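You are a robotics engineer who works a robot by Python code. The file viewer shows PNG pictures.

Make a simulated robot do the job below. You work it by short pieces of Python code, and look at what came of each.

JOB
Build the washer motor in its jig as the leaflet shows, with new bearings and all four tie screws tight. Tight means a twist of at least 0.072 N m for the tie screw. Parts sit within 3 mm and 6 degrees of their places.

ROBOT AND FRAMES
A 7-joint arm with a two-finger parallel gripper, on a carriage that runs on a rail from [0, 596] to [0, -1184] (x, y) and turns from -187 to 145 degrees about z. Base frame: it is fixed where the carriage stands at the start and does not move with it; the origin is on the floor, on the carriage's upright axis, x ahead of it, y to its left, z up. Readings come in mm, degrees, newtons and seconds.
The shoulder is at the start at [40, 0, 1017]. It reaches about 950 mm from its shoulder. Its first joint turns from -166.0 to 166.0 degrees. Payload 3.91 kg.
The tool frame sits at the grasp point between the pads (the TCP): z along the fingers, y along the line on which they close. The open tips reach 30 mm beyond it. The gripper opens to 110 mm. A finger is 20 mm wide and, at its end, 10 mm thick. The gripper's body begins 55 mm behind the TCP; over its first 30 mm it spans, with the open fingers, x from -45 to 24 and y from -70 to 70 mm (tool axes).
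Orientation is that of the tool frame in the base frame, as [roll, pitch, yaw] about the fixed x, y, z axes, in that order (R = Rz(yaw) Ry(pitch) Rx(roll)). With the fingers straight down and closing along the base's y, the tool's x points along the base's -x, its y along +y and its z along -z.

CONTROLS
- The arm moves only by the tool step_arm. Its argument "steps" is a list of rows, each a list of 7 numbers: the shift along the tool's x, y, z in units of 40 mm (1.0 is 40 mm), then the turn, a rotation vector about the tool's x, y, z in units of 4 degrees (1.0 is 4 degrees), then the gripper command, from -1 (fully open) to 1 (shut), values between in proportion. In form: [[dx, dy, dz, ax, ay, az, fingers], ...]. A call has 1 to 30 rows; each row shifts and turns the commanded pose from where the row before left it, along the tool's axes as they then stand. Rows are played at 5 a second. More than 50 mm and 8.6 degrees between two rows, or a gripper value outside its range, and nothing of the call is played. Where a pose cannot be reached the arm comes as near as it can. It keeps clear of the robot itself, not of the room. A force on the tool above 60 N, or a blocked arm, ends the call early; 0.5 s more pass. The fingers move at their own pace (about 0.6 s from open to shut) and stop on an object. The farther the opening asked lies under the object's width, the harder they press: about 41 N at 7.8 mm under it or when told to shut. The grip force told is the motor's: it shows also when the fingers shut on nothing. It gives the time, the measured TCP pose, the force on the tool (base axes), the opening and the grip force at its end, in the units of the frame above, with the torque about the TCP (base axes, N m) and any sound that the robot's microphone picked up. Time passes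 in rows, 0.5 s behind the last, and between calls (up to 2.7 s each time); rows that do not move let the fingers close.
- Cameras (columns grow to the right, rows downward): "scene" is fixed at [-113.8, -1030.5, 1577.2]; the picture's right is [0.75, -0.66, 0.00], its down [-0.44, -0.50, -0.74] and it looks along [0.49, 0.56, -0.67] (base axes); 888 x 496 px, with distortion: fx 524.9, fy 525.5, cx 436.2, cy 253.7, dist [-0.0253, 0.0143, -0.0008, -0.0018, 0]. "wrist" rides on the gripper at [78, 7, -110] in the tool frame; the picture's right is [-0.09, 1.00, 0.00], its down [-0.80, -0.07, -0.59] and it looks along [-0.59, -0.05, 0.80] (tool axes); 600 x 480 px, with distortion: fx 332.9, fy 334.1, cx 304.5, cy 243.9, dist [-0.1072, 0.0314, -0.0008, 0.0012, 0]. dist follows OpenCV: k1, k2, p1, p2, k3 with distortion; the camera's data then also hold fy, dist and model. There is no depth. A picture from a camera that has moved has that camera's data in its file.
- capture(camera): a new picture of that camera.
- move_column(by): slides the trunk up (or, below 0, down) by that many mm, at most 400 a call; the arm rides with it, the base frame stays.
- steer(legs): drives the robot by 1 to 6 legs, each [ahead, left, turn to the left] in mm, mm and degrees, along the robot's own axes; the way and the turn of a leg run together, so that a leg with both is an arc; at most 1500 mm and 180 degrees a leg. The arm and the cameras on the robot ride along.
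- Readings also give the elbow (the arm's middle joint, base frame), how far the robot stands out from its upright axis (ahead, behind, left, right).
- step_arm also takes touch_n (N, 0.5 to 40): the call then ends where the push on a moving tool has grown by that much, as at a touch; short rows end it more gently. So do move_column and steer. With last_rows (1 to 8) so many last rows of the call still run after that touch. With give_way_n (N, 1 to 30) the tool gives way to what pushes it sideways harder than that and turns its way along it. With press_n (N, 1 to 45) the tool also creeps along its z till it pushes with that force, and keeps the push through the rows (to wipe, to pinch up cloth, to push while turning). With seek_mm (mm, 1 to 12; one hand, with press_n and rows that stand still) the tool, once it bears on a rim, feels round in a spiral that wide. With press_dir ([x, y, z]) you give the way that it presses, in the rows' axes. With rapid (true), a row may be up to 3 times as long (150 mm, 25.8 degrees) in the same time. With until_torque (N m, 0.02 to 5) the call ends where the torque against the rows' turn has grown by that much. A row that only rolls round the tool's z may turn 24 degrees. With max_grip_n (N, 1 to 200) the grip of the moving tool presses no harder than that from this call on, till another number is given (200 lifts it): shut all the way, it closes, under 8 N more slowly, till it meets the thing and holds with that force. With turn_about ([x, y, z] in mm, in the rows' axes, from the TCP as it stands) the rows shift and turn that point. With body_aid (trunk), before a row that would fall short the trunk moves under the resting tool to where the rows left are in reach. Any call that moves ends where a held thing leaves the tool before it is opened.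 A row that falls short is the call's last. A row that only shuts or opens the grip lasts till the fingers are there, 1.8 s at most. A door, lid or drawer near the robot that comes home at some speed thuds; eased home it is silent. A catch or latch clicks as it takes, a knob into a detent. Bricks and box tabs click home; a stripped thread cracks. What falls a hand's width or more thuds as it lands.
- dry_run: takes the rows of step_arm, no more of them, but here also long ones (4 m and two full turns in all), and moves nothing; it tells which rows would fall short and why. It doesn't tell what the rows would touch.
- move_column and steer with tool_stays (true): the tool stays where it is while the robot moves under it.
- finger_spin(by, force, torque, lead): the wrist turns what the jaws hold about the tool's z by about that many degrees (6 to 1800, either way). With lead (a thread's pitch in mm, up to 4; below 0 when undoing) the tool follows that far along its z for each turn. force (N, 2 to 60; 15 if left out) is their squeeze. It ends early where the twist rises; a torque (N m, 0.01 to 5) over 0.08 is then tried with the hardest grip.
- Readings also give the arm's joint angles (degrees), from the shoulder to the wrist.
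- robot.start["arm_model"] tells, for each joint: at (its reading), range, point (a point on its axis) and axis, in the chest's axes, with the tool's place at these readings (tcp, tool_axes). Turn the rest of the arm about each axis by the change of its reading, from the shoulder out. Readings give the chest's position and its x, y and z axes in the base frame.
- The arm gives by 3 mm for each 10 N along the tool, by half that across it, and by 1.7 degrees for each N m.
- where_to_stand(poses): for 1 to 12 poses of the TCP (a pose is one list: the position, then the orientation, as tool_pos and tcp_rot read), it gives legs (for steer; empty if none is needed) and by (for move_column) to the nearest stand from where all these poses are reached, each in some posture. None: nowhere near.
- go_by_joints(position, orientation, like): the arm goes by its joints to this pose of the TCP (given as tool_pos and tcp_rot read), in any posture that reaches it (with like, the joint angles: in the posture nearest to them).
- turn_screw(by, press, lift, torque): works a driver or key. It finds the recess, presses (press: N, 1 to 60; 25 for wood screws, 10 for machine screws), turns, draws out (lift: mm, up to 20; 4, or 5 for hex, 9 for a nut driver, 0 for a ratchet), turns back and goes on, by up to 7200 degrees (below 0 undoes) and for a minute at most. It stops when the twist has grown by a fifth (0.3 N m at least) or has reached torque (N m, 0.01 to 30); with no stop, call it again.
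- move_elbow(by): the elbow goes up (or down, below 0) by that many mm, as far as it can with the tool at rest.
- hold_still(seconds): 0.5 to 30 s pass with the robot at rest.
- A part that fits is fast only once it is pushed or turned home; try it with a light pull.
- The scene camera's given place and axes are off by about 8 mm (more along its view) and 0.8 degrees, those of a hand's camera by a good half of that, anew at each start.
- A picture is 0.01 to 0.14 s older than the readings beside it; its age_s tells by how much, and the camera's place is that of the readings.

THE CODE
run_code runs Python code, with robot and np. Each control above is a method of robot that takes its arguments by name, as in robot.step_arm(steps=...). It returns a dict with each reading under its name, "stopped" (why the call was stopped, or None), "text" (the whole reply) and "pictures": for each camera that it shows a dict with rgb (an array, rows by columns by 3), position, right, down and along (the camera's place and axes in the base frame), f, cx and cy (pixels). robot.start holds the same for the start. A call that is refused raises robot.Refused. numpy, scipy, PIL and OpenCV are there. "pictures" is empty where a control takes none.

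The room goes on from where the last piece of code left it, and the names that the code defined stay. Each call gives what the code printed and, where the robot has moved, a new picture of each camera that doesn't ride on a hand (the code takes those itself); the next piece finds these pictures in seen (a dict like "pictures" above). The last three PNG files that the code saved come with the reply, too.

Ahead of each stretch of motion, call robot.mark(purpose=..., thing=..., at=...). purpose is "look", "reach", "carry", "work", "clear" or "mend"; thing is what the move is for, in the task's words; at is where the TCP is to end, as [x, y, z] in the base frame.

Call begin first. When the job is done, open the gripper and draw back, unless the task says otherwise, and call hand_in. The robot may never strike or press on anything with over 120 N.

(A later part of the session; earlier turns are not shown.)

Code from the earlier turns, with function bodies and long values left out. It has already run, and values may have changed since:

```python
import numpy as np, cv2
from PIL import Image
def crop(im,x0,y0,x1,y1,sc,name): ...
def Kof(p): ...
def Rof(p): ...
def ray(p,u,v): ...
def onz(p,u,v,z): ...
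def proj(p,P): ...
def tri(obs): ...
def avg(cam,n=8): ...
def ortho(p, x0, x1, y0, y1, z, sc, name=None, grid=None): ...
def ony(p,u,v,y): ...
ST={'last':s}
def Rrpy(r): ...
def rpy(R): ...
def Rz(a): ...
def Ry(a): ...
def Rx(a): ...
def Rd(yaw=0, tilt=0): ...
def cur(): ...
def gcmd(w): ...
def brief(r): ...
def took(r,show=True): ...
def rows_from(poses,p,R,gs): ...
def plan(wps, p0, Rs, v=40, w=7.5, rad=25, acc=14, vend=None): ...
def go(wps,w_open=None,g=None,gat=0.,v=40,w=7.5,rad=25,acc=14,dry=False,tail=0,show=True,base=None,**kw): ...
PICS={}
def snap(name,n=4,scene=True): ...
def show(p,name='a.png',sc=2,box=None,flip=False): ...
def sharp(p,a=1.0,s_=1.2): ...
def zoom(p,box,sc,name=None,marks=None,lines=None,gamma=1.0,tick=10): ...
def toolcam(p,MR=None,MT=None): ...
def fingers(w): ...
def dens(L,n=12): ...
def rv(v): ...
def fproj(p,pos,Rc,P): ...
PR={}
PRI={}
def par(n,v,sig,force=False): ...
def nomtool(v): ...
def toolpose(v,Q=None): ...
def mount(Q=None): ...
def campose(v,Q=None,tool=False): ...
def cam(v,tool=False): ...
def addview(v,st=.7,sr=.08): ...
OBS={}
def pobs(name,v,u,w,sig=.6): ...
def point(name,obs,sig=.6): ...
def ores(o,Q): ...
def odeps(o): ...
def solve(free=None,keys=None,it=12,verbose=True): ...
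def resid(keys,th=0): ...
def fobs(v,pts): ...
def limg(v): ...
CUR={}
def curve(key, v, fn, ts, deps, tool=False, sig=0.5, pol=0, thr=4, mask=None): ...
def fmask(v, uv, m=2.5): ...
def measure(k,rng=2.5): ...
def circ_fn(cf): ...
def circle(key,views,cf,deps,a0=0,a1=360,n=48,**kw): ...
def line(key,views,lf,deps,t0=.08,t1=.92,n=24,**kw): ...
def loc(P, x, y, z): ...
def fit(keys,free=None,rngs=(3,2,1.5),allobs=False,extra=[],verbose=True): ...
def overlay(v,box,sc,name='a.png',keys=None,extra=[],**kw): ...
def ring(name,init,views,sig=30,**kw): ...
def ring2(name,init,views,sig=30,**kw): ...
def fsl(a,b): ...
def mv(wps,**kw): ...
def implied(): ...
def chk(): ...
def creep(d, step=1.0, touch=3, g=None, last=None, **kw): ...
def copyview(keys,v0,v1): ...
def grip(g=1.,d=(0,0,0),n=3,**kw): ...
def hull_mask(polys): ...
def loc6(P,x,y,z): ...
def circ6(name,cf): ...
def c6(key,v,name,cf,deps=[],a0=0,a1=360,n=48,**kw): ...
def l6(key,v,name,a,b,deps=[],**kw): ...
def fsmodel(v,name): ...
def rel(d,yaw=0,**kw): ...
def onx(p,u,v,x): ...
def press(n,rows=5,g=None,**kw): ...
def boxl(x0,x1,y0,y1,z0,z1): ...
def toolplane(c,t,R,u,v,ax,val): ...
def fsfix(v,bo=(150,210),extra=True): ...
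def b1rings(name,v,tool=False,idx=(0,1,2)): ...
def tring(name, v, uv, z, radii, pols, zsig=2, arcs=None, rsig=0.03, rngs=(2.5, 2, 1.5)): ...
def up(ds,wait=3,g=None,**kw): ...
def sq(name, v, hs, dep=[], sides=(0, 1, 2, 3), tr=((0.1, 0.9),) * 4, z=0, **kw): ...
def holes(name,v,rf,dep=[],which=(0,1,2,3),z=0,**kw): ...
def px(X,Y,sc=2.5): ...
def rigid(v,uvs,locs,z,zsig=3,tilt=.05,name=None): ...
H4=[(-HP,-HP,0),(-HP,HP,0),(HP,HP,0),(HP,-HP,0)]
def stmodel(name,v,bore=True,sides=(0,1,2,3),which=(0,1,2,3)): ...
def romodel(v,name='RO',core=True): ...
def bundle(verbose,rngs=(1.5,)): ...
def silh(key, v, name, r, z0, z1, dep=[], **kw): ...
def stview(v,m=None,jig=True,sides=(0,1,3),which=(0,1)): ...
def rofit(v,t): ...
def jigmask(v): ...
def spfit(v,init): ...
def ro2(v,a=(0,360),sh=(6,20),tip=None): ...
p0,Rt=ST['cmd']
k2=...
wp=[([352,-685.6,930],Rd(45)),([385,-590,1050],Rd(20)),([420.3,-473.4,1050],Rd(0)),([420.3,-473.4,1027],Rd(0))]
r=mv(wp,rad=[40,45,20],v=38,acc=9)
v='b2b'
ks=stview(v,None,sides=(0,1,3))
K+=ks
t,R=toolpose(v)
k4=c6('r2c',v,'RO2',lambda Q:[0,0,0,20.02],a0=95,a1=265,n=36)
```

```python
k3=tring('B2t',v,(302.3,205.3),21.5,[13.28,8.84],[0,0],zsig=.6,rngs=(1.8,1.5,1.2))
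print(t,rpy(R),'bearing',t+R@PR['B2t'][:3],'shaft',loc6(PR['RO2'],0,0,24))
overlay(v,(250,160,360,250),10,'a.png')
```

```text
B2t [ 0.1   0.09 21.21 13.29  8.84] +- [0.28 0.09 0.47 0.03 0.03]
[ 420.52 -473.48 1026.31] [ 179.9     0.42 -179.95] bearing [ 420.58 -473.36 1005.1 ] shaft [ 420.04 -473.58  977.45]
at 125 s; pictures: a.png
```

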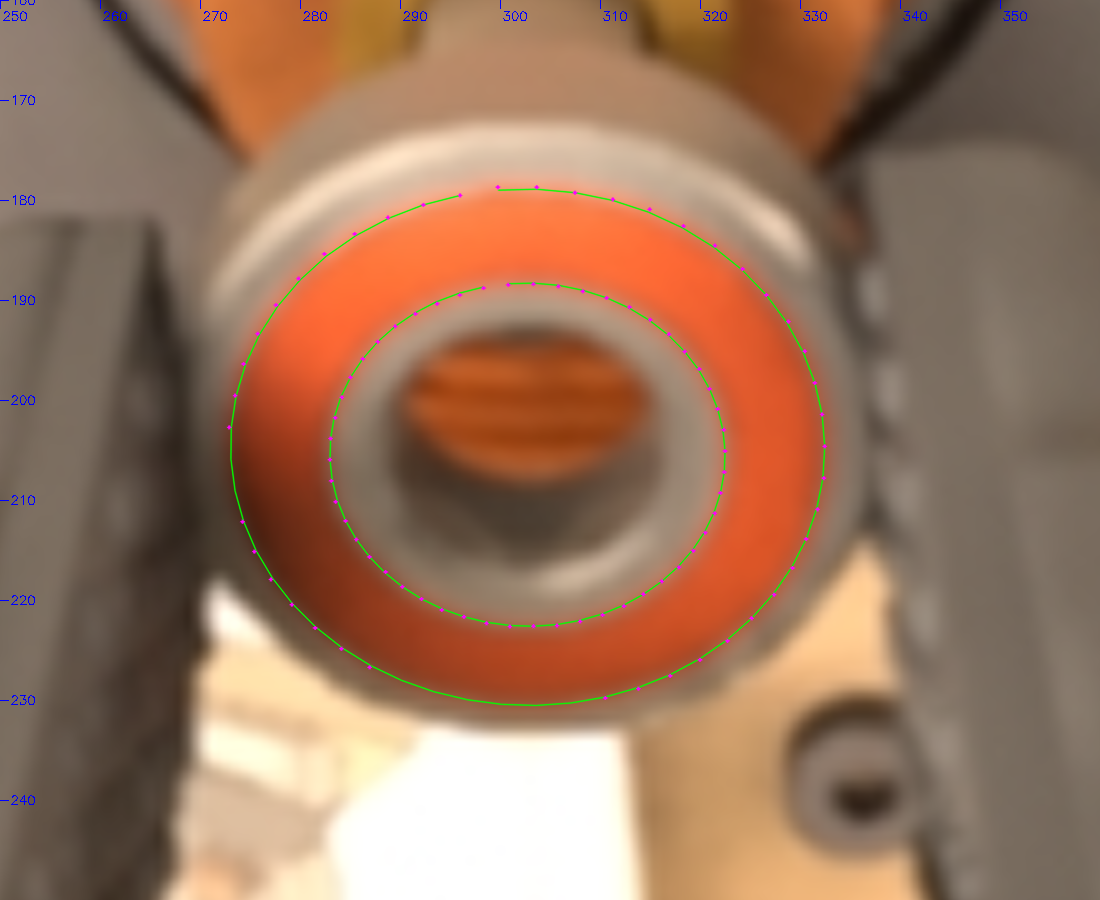

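```python
r=rel([-.5,-.2,-10],v=10,acc=6)
r=creep([0,0,-30],step=1.6,touch=7);chk()
def b2check(v):
    snap(v,4,scene=False);addview(v)
    ks=stview(v,None,sides=(0,1,3));fit(ks,free=['v_'+v],rngs=(3,2,1.5))
    k3=tring('B2t',v,(302.3,205.3),21.2,[13.28,8.84],[0,0],zsig=.6,rngs=(1.8,1.5,1.2))
    t,R=toolpose(v);print(t,'bearing',t+R@PR['B2t'][:3])
b2check('b2c')
overlay('b2c',(170,60,440,280),5,'a.png')
```

```text
t 125.9 pos [420.2, -474.5, 1017.3] rot [-180.0, 0.4, 179.9] F [0.2, -0.4, 0.0] T [0.03, -0.02, 0.04] w 30.5 gf 41.1 stop None
   > joints allow a turn about the tool's z of: [170.0, -230.0]
t 130.1 pos [420.7, -473.7, 993.9] rot [-180.0, 0.4, 179.9] F [-1.0, 0.6, 0.6] T [0.05, 0.01, 0.0] w 30.5 gf 41.0 stop stopped in row 19: the force on the tool changed by as much as was asked; the commanded pose now lies on the row's line, as far along as the tool got
   > joints allow a turn about the tool's z of: [170.0, -230.0]
   > stopped in row 19: the force on the tool changed by as much as was asked; the commanded pose now lies on the row's line, as far along as the tool got
  cmd [ 419.8 -473.6 1017. ] pic-cmd [  0.83  -0.37 -25.7 ] rot [ 0.09 -0.37  0.11] read-cmd [  0.9  -0.1 -23.1]
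v_b2c [ 0.1  -0.08  1.04  0.03 -0.01 -0.02] +- [0.11 0.12 0.18 0.05 0.06 0.05]
B2t [ 0.22  0.12 20.97 13.29  8.84] +- [0.28 0.09 0.47 0.03 0.03]
[ 420.73 -474.06  992.35] bearing [ 420.64 -473.9   971.38]
at 130 s; pictures: scene, a.png
```

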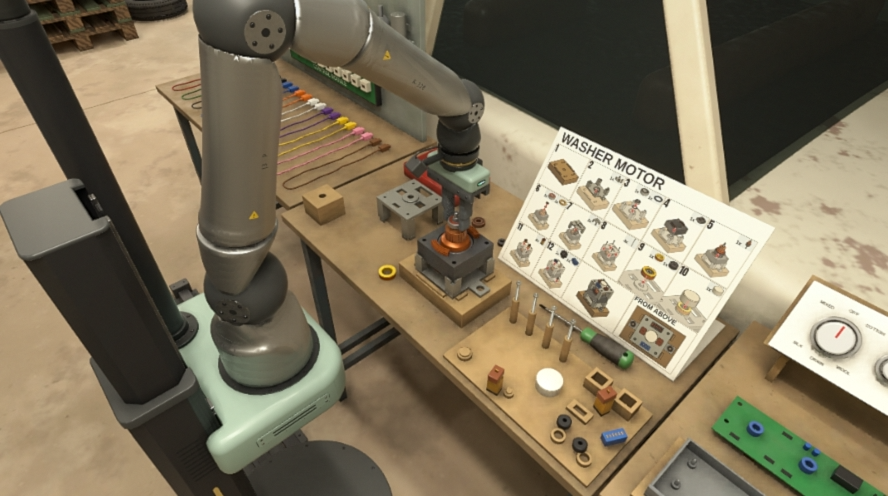

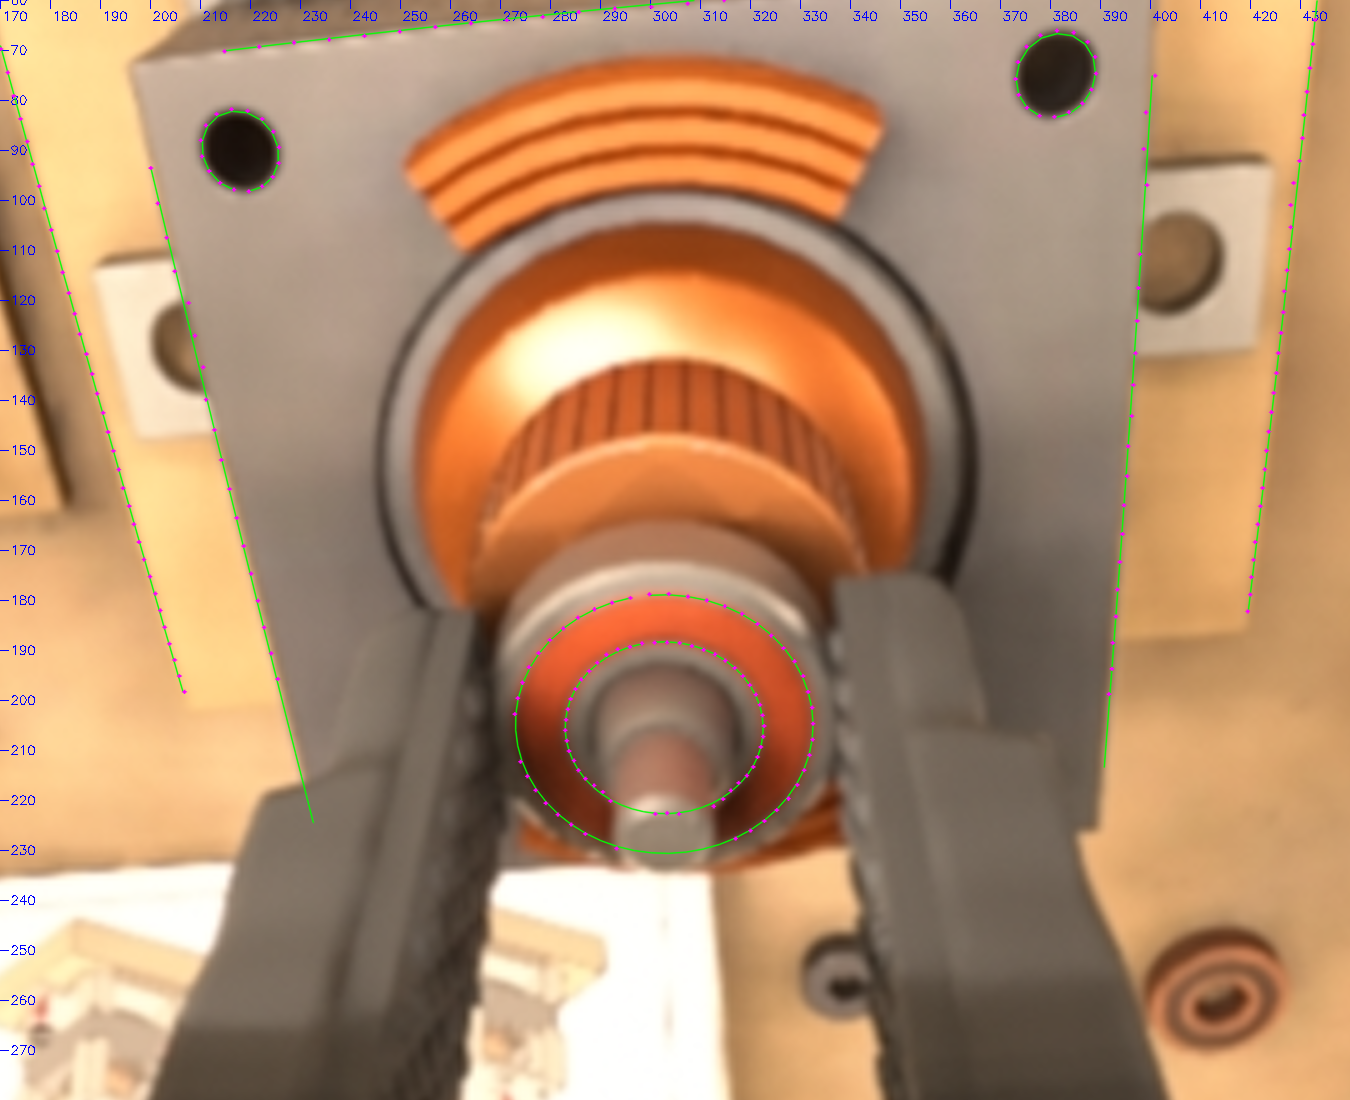

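```python
robot.mark(purpose="work",thing="new rear bearing",at=[420.6,-473.9,992])
r=press(22,6)
b2check('b2d')
r=up([4,4.5],wait=4)
b2check('b2e')
```

```text
t 131.5 pos [421.5, -475.4, 990.4] rot [180.0, 0.6, -179.9] F [-1.9, 0.9, 19.5] T [0.01, 0.04, 0.05] w 30.5 gf 41.0 stop None
   > mean force: [-1.95, 0.4, 17.28]
   > joints allow a turn about the tool's z of: [170.0, -230.0]
v_b2d [-0.78 -1.36 -0.01 -0.02  0.   -0.01] +- [0.11 0.11 0.17 0.05 0.06 0.05]
B2t [ 0.89  0.51 20.93 13.28  8.85] +- [0.31 0.1  0.51 0.03 0.03]
[ 421.19 -474.09  990.37] bearing [ 420.54 -473.55  969.43]
t 132.8 pos [421.3, -473.3, 991.7] rot [-180.0, 0.4, 180.0] F [-0.9, -0.3, -0.7] T [0.0, 0.01, 0.01] w 30.5 gf 41.5 stop None
   > mean force: [-1.04, 0.05, -0.56]
   > joints allow a turn about the tool's z of: [170.0, -230.0]
v_b2e [-1.62  0.17  1.1   0.03  0.07  0.03] +- [0.11 0.11 0.17 0.05 0.06 0.05]
B2t [ 0.96  0.36 21.15 13.28  8.84] +- [0.3  0.11 0.5  0.03 0.03]
[ 421.06 -473.98  991.3 ] bearing [ 420.27 -473.59  970.14]
at 133 s; pictures: scene
```

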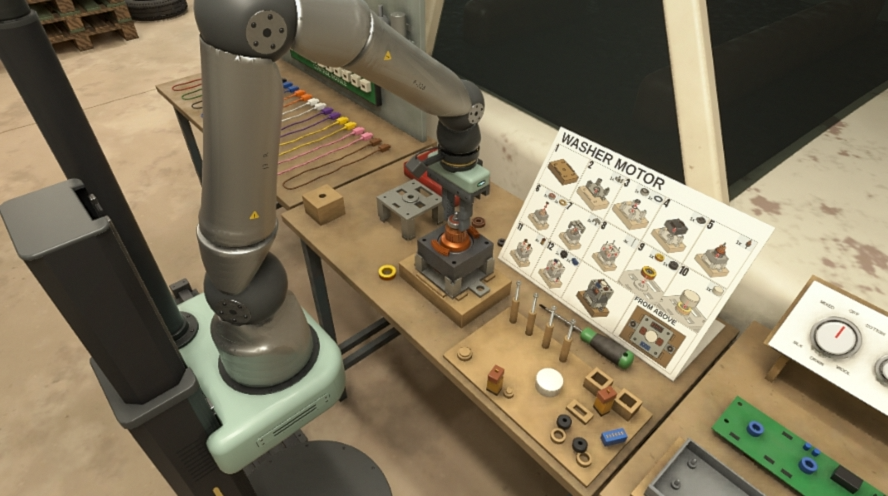

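```python
ims=[]
for vv in('b2c','b2d','b2e'):
    best=None
    for dv in(205.3,207,208.5):
        ks=tring('B2t',vv,(302.3,dv),20.5,[13.28,8.84],[0,0],zsig=1.5,rngs=(1.8,1.5,1.2)) if False else None
    X=onz(cam(vv,True),302.3,205.3 if vv=='b2c' else 207.3,20.3);par('B2t',[*X,13.28,8.84],np.array([5,5,1.5,.03,.03]),force=True)
    ks=[k for k in CUR if k[1]==vv and k[0].startswith('B2t')];fit(ks,free=['B2t'],rngs=(2,1.5,1.2))
    t,R=toolpose(vv);print(vv,t+R@PR['B2t'][:3])
    ims.append(overlay(vv,(255,140,350,250),5.5,None))
Image.fromarray(np.hstack(ims)).save('a.png')
```

```text
B2t [ 0.49  0.14 20.47 13.28  8.84] +- [0.38 0.09 0.68 0.03 0.03]
b2c [ 420.38 -473.87  971.87]
B2t [ 0.22  0.06 19.25 13.28  8.84] +- [0.39 0.09 0.69 0.03 0.03]
b2d [ 421.19 -473.99  971.11]
B2t [ 0.16  0.05 19.35 13.28  8.84] +- [0.4  0.09 0.7  0.03 0.03]
b2e [ 421.05 -473.9   971.95]
at 133 s; pictures: a.png
```

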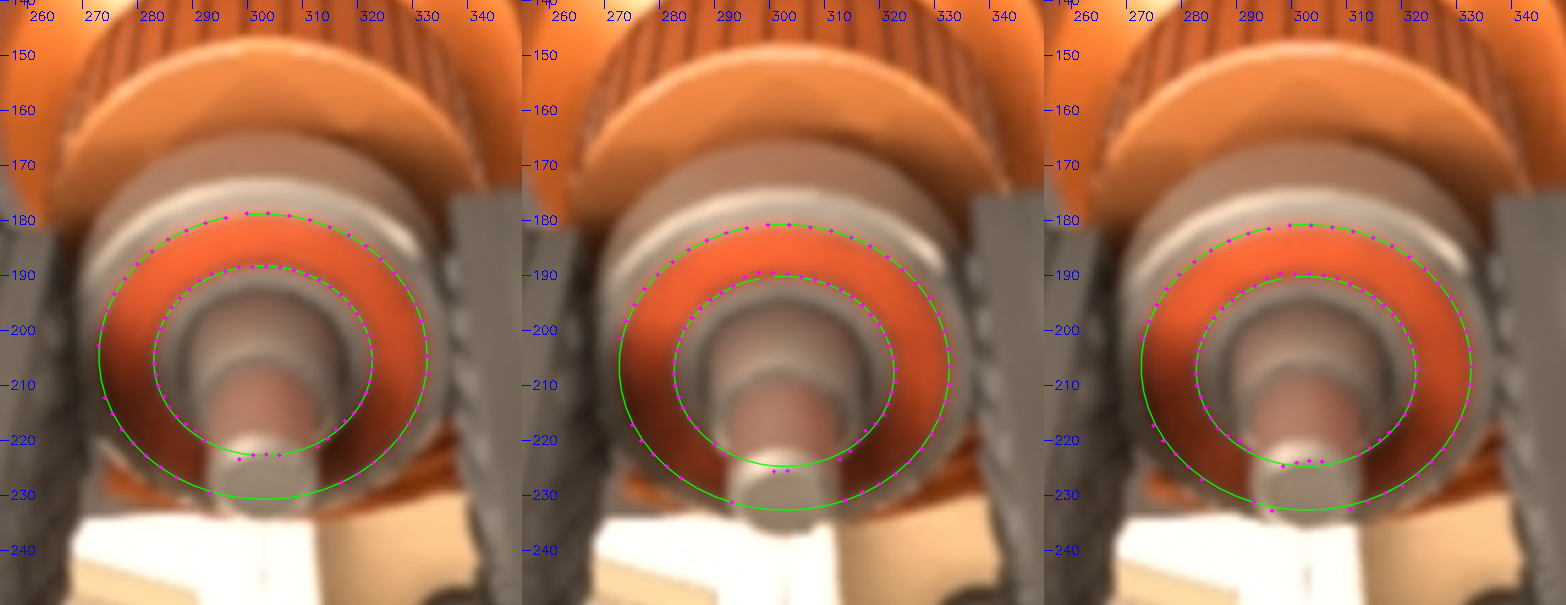

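```python
robot.mark(purpose="clear",thing="new rear bearing",at=[421,-474,1035])
ST['cmd']=(toolpose('b2e')[0],toolpose('b2e')[1])
r=grip(gcmd(52),(0,0,-.5),n=2)
robot.mark(purpose="reach",thing="rear end shield",at=[491.3,-249,894.5])
wp=[([421,-474,1040],Rd()),([491.3,-249,1010],Rd()),([491.3,-249,925],Rd())]
r=mv(wp,rad=[22,55],v=40,acc=10);chk()
v='rs';snap(v,6);addview(v)
ks=sq('RS',v,lambda Q:Q['RSd'][0],['RSd'])+holes('RS',v,lambda Q:Q['RSd'][1],['RSd'])+c6('RSbi',v,'RS',lambda Q:[0,0,Q['RSd'][4],Q['RSd'][3]],['RSd'])+c6('RSbo',v,'RS',lambda Q:[0,0,Q['RSd'][4],Q['RSd'][2]],['RSd'],a0=100,a1=260,n=24)
fit(ks,free=['v_'+v],rngs=(4,2,1.5));K+=ks
bundle(['RS','RSd','v_rs'])
t,R=toolpose(v);print(t,rpy(R),R.T@(PR['RS'][:3]-t))
overlay(v,(130,30,470,300),4.5,'a.png');zoom(PICS['S_rs'],(410,190,510,290),9,'b.png',gamma=.8)
```

```text
t 133.6 pos [421.3, -473.4, 991.8] rot [-180.0, 0.4, 180.0] F [0.1, -0.3, 0.0] T [-0.01, 0.01, -0.02] w 51.5 gf 0.1 stop None
   > joints allow a turn about the tool's z of: [170.0, -230.0]
t 136.5 pos [491.8, -250.2, 924.4] rot [180.0, -0.4, 179.9] F [-0.1, -0.1, -1.1] T [-0.01, 0.03, -0.01] w 51.5 gf 0.0 stop None
   > joints allow a turn about the tool's z of: [200.0, -250.0]
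  cmd [ 491.3 -249.   925. ] pic-cmd [ 0.69  0.03 -1.23] rot [0.12 0.38 0.15] read-cmd [ 0.5 -1.2 -0.6]
v_rs [-0.16 -1.22  0.93 -0.03 -0.   -0.04] +- [0.1  0.11 0.15 0.08 0.07 0.06]
RS [ 491.09 -248.97  863.9     0.01   -0.01   -0.1 ] +- [0.41 0.32 0.43 0.05 0.05 0.09]
RSd [55.66  2.96 18.08  7.34  4.23] +- [0.07 0.05 0.09 0.07 0.14]
v_rs [-0.08 -1.04  0.48 -0.02 -0.   -0.03] +- [0.3  0.31 0.38 0.08 0.07 0.07]
[ 491.91 -250.01  924.25] [ 179.9    -0.38 -179.88] [ 0.42  0.93 60.35]
at 137 s; pictures: scene, a.png, b.png
```

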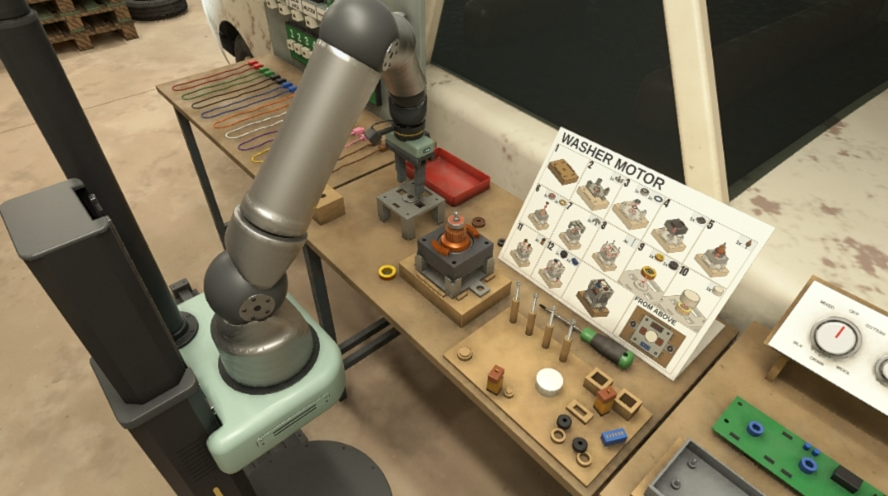

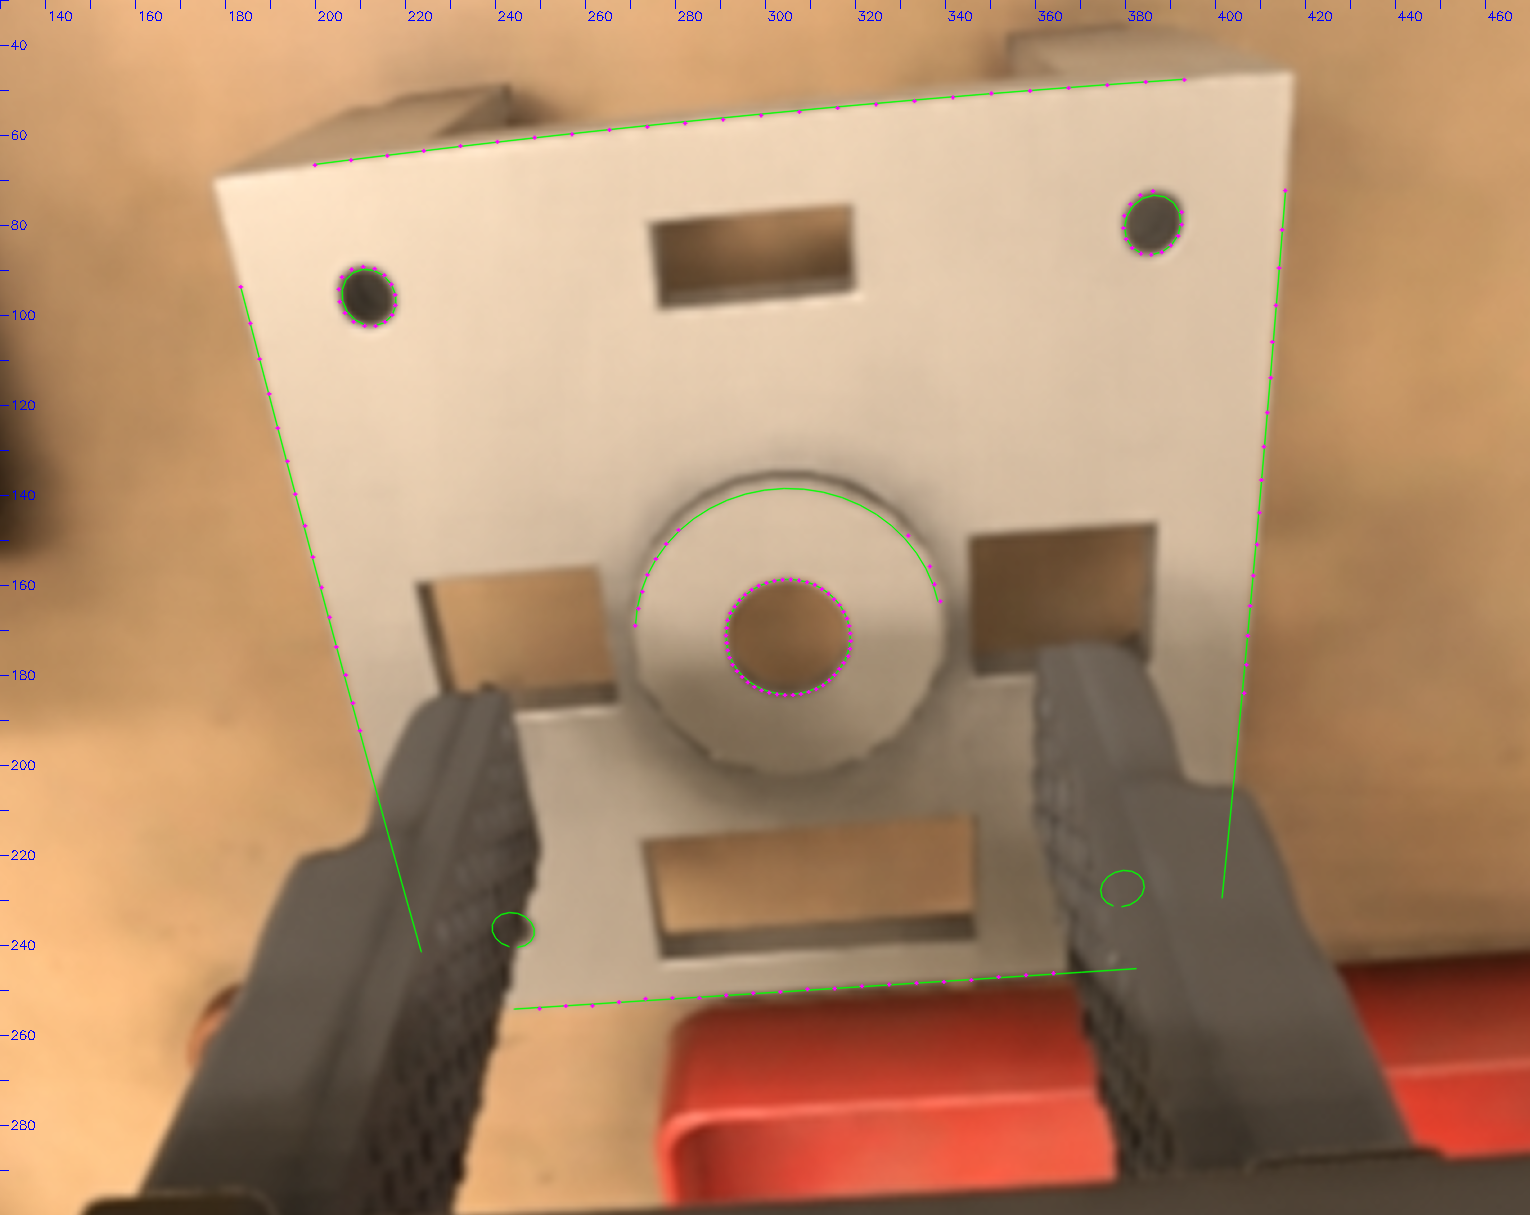

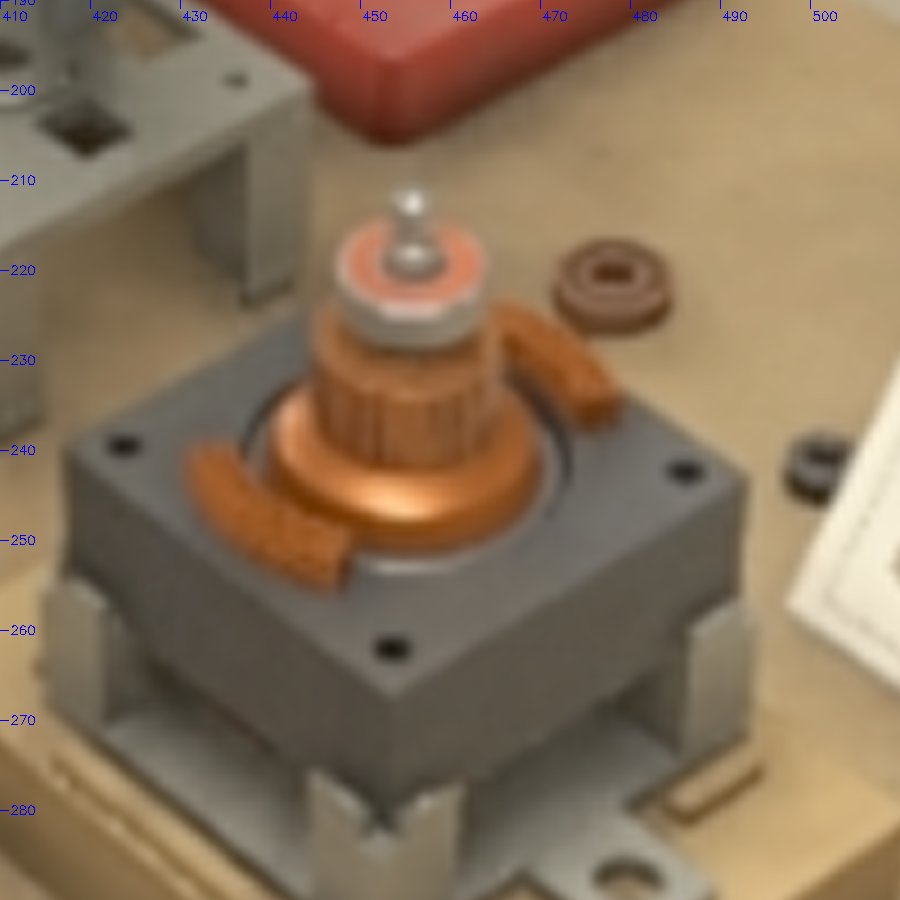

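```python
c=cam('rs');P=PR['RS']
def z4(X,Y): return (130+X/4.5,30+Y/4.5)
for nm,pts in {'plug':[(649,223),(853,203),(857,291),(658,311)],'brush-y':[(414,582),(597,565),(620,703)],'brush+y':[(968,535),(1159,522),(974,677)],'big':[(640,841),(975,813),(976,940),(660,961)]}.items():
    print(nm,[ (rv(P[3:]).T@(onz(c,*z4(*q),P[2])-P[:3]))[:2].round(1).tolist() for q in pts])
ST['cmd']=toolpose('rs')
r=mv([([491.1,-249,898],Rd(-.1))],v=20,acc=8)
r=creep([0,0,-7],step=.8,touch=3);chk()
v='rs2';snap(v,4,scene=False);addview(v)
ks=copyview([k for k in ks if k[0]!='RSs2'],'rs',v);fit(ks,free=['v_'+v],rngs=(4,2,1.5))
t,R=toolpose(v);print(t,rpy(R),R.T@(PR['RS'][:3]-t))
```

```text
plug [[-46.3, -10.7], [-46.4, 10.7], [-37.5, 10.6], [-37.3, -10.9]]
brush-y [[-9.3, -44.1], [-9.3, -21.8], [8.9, -21.8]]
brush+y [[-9.3, 21.9], [-9.2, 44.1], [9.0, 22.3]]
big [[29.1, -22.2], [28.5, 22.1], [48.9, 22.0], [48.9, -22.2]]
t 137.7 pos [491.8, -248.6, 898.2] rot [-179.7, 0.2, 179.6] F [0.2, 0.9, -0.3] T [0.0, -0.05, 0.0] w 51.5 gf 0.0 stop None
   > joints allow a turn about the tool's z of: [200.0, -250.0]
t 140.2 pos [490.9, -249.5, 893.7] rot [-179.7, 0.2, 179.6] F [0.4, 0.1, 0.3] T [0.0, 0.01, -0.01] w 51.7 gf 0.1 stop stopped in row 9: the force on the tool changed by as much as was asked; the commanded pose now lies on the row's line, as far along as the tool got
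   > joints allow a turn about the tool's z of: [200.0, -250.0]
   > stopped in row 9: the force on the tool changed by as much as was asked; the commanded pose now lies on the row's line, as far along as the tool got
  cmd [ 491.1 -249.   898. ] pic-cmd [ 0.09  0.83 -4.8 ] rot [-0.17 -0.13 -0.3 ] read-cmd [-0.2 -0.5 -4.3]
v_rs2 [-0.17 -0.69  0.51 -0.04  0.01 -0.  ] +- [0.07 0.07 0.13 0.07 0.08 0.06]
[ 491.02 -248.86  893.71] [-179.79    0.12  179.6 ] [-0.01 -0.   29.81]
at 140 s; pictures: scene
```

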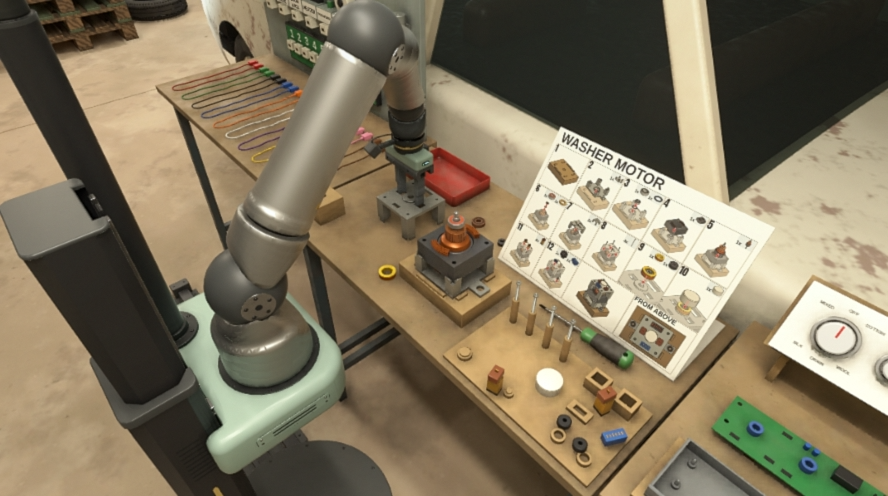

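```python
ST['cmd']=toolpose('rs2')
r=grip(1.,(0,0,.4),n=3)
robot.mark(purpose="carry",thing="rear end shield",at=[420.8,-473,1005])
wp=[([491,-249,1000],Rd(-.3)),([470,-320,1100],Rd(-.3)),([420.8,-473,1100],Rd(-.3)),([420.8,-473,1032],Rd(-.3))]
r=mv(wp,rad=[50,40,28],v=32,acc=7,tail=2);chk()
v='rs3';snap(v,6);addview(v)
show(PICS[v],'a.png',2.5,(0,0,600,330));zoom(PICS['S_'+v],(400,160,520,300),8,'b.png',gamma=.8)
```

```text
t 141.2 pos [490.9, -249.5, 893.8] rot [-179.7, 0.2, 179.6] F [1.5, -0.9, -0.9] T [0.16, -0.01, 0.02] w 37.6 gf 41.1 stop None
   > mean force: [-0.01, -0.94, 0.74]
   > joints allow a turn about the tool's z of: [200.0, -250.0]
t 145.5 pos [421.4, -473.0, 1031.7] rot [-179.8, 0.2, 179.6] F [0.8, 0.3, -4.4] T [0.0, -0.05, -0.01] w 37.6 gf 40.8 stop None
   > mean force: [0.56, -0.43, -4.34]
   > joints allow a turn about the tool's z of: [170.0, -170.0]
  cmd [ 420.8 -473.  1032. ] pic-cmd [ 0.52  0.39 -1.41] rot [-0.02 -0.14 -0.04] read-cmd [ 0.6  0.  -0.3]
at 146 s; pictures: scene, a.png, b.png
```

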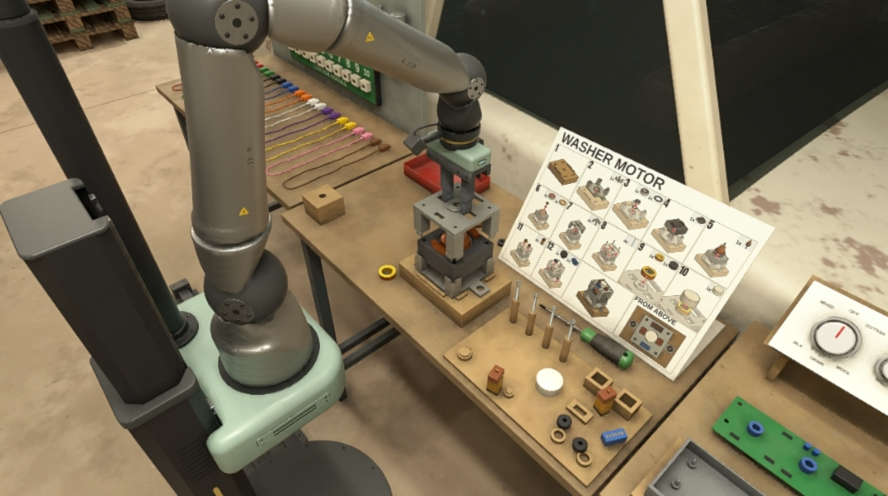

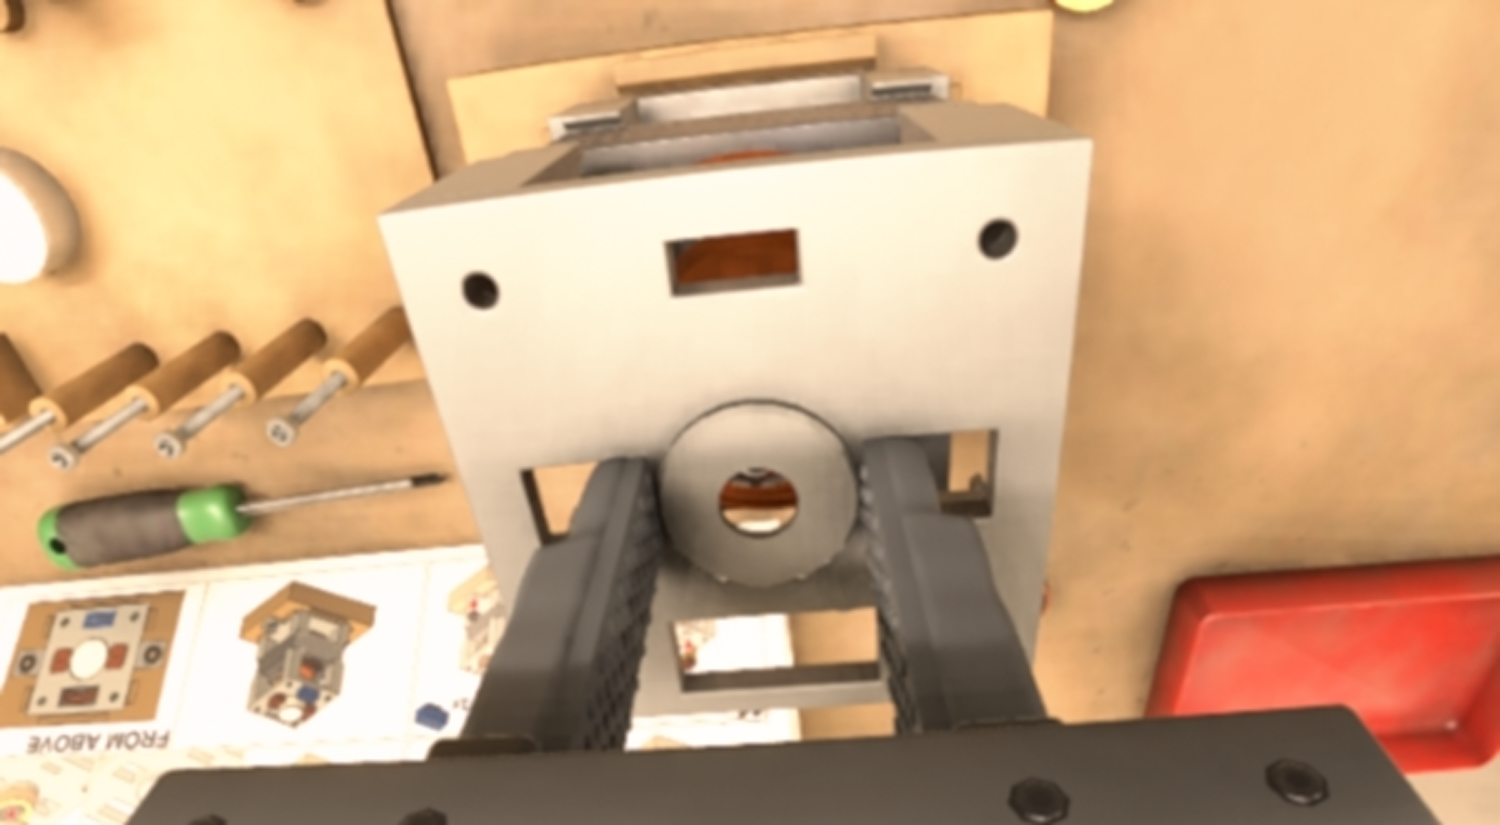

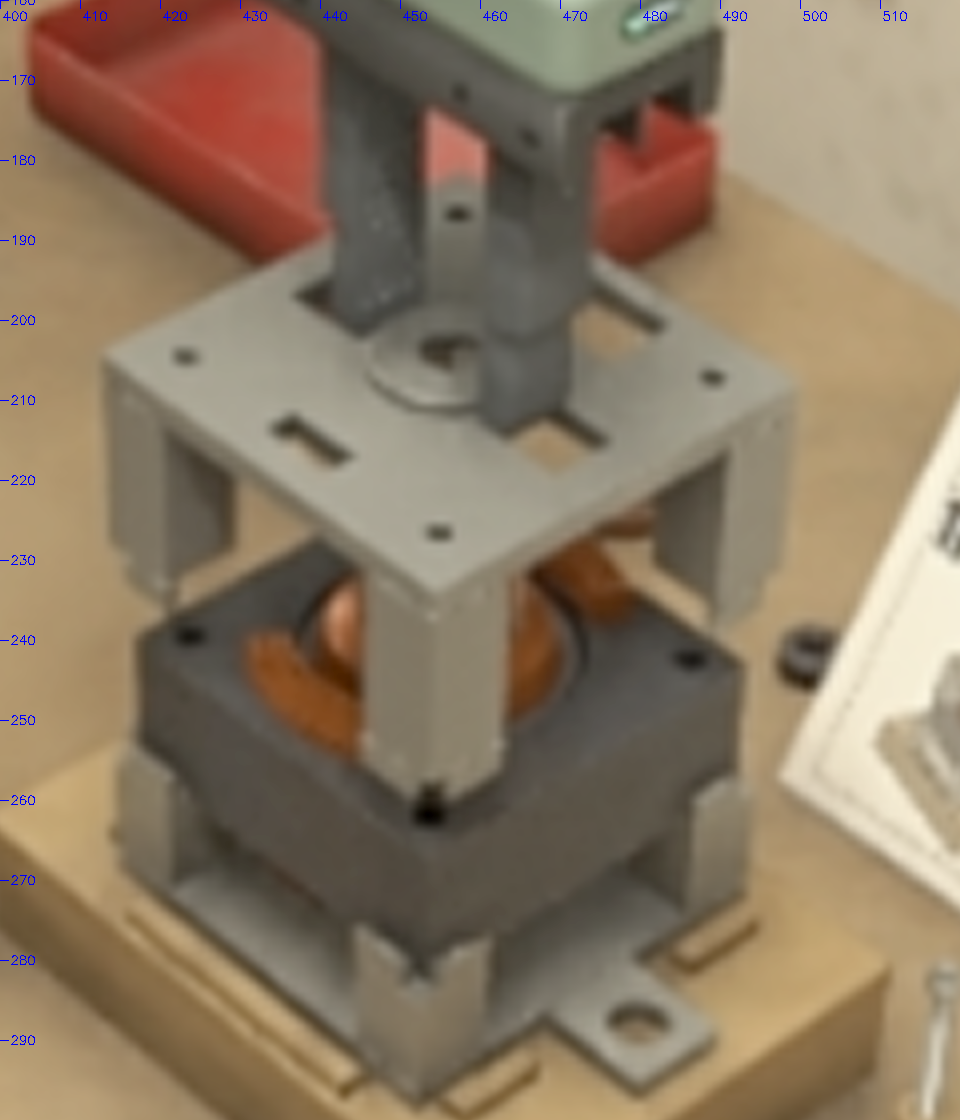

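```python
def lowview(v):
    m=hull_mask([[(152,86),(212,55),(400,40),(437,55),(415,290),(210,290)]])
    ks=copyview([k for k in K if k[0] in('jige0','jige1','jige3')],'jig',v)
    for k in ks: CUR[k]['mask']=m
    ks+=line('f2l0',[v],lambda Q:(loc(Q['FS2'],-Q['FSp'][0],-28,0),loc(Q['FS2'],-Q['FSp'][0],28,0)),['FS2','FSp'])
    return ks
def rsheld(v,name='RSh',dz=-30.2,scene=True):
    t,R=toolpose(v)
    rigid(v,[px(481,290),px(998,238)],H4[:2],t[2]+dz,name=name,tilt=2)
    kk=sq(name,v,lambda Q:55.66,tr=((.05,.95),(.05,.95),(.3,.7),(.05,.95)))+holes(name,v,lambda Q:2.96,which=(0,1))+c6(name+'bi',v,name,lambda Q:[0,0,4.23,7.34])
    if scene: kk+=holes(name,'S_'+v,lambda Q:2.96,sig=1.)
    fit(kk,free=[name],rngs=(3,2,1.5));return kk
v='rs3'
ks=lowview(v)+l6('st2n',v,'ST2',lambda Q:(-Q['STd'][0],-28,0),lambda Q:(-Q['STd'][0],28,0),['STd'])
fit(ks,free=['v_'+v],rngs=(3,2,1.5))
kk=rsheld(v)
t,R=toolpose(v);print(t,rpy(R),'legs centre',loc6(PR['RSh'],0,0,-60),PR['ST2'])
overlay(v,(140,0,460,300),4.5,'a.png')
```

```text
v_rs3 [-0.46 -0.45  0.45 -0.02 -0.01 -0.  ] +- [0.18 0.3  0.31 0.07 0.06 0.07]
scale 1.0024346585889976
RSh [ 420.87 -472.95 1001.35    0.34   -0.26    0.03] +- [0.06 0.07 0.11 0.26 0.13 0.08]
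[ 420.87 -473.06 1031.04] [-179.96    0.15  179.66] legs centre [ 421.14 -472.6   941.35] [ 420.84 -472.9   918.51   -0.01   -0.     -0.14]
at 146 s; pictures: a.png
```

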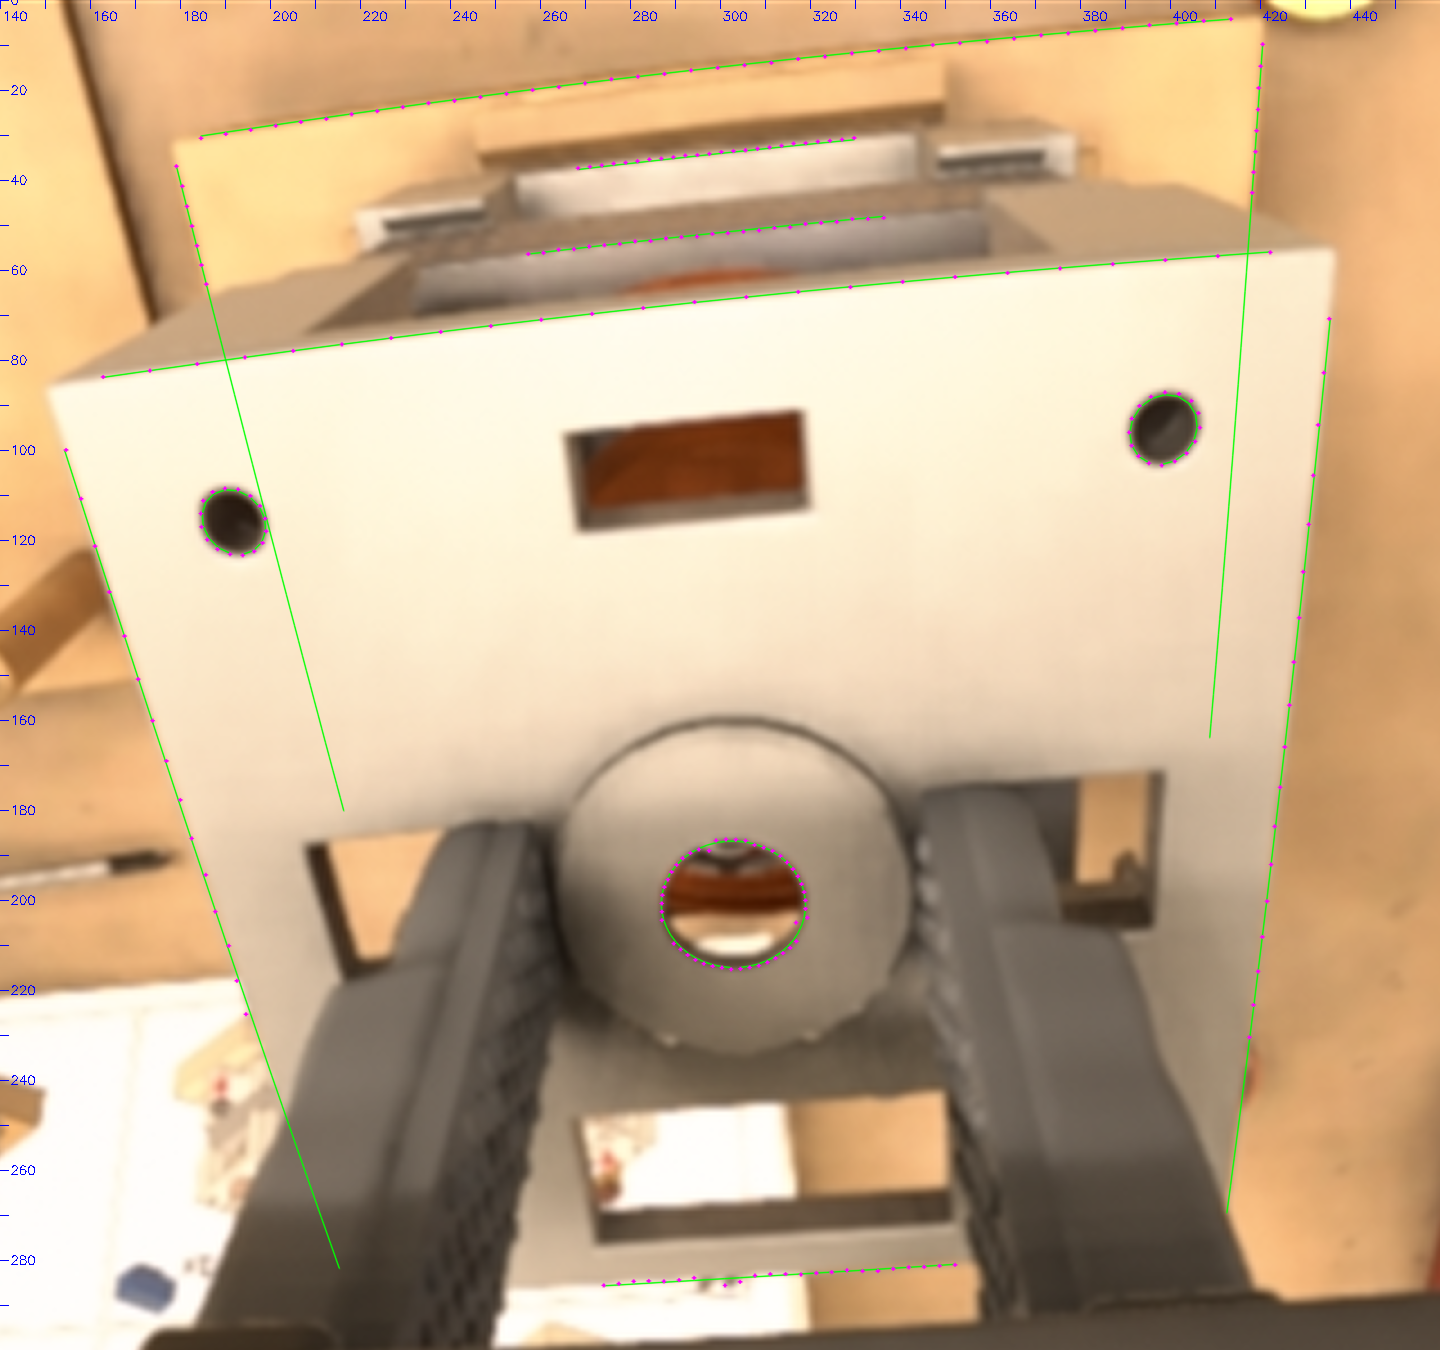

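```python
r=rel([-.3,-.4,-8],yaw=-.1,v=10,acc=6)
r=creep([0,0,-26],step=1.3,touch=8);chk()
v='rs4';snap(v,6);addview(v)
ks=lowview(v);fit(ks,free=['v_'+v],rngs=(3,2,1.5))
kk=rsheld(v)
overlay(v,(140,0,460,300),4.5,'a.png');zoom(PICS['S_'+v],(400,170,520,310),8,'b.png',gamma=.8)
```

```text
t 146.4 pos [422.4, -474.4, 1023.9] rot [-179.8, 0.2, 179.7] F [0.0, 0.4, -3.4] T [-0.02, -0.02, 0.04] w 37.6 gf 41.0 stop None
   > joints allow a turn about the tool's z of: [170.0, -170.0]
t 150.6 pos [420.5, -473.6, 1003.4] rot [-179.8, 0.2, 179.6] F [0.1, -0.3, -2.6] T [0.05, -0.02, -0.01] w 37.6 gf 41.4 stop stopped in row 19: the force on the tool changed by as much as was asked; the commanded pose now lies on the row's line, as far along as the tool got
   > joints allow a turn about the tool's z of: [170.0, -230.0]
   > stopped in row 19: the force on the tool changed by as much as was asked; the commanded pose now lies on the row's line, as far along as the tool got
  cmd [ 420.5 -473.4 1024. ] pic-cmd [  0.75   0.32 -20.32] rot [-0.06 -0.05 -0.01] read-cmd [  0.   -0.2 -20.6]
v_rs4 [-0.61 -0.19 -0.07 -0.01  0.03  0.01] +- [0.22 0.27 0.27 0.07 0.08 0.07]
scale 1.0031212643438718
RSh [ 420.59 -473.18  973.88    0.29    0.05   -0.06] +- [0.06 0.07 0.11 0.25 0.13 0.08]
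at 151 s; pictures: scene, a.png, b.png
```

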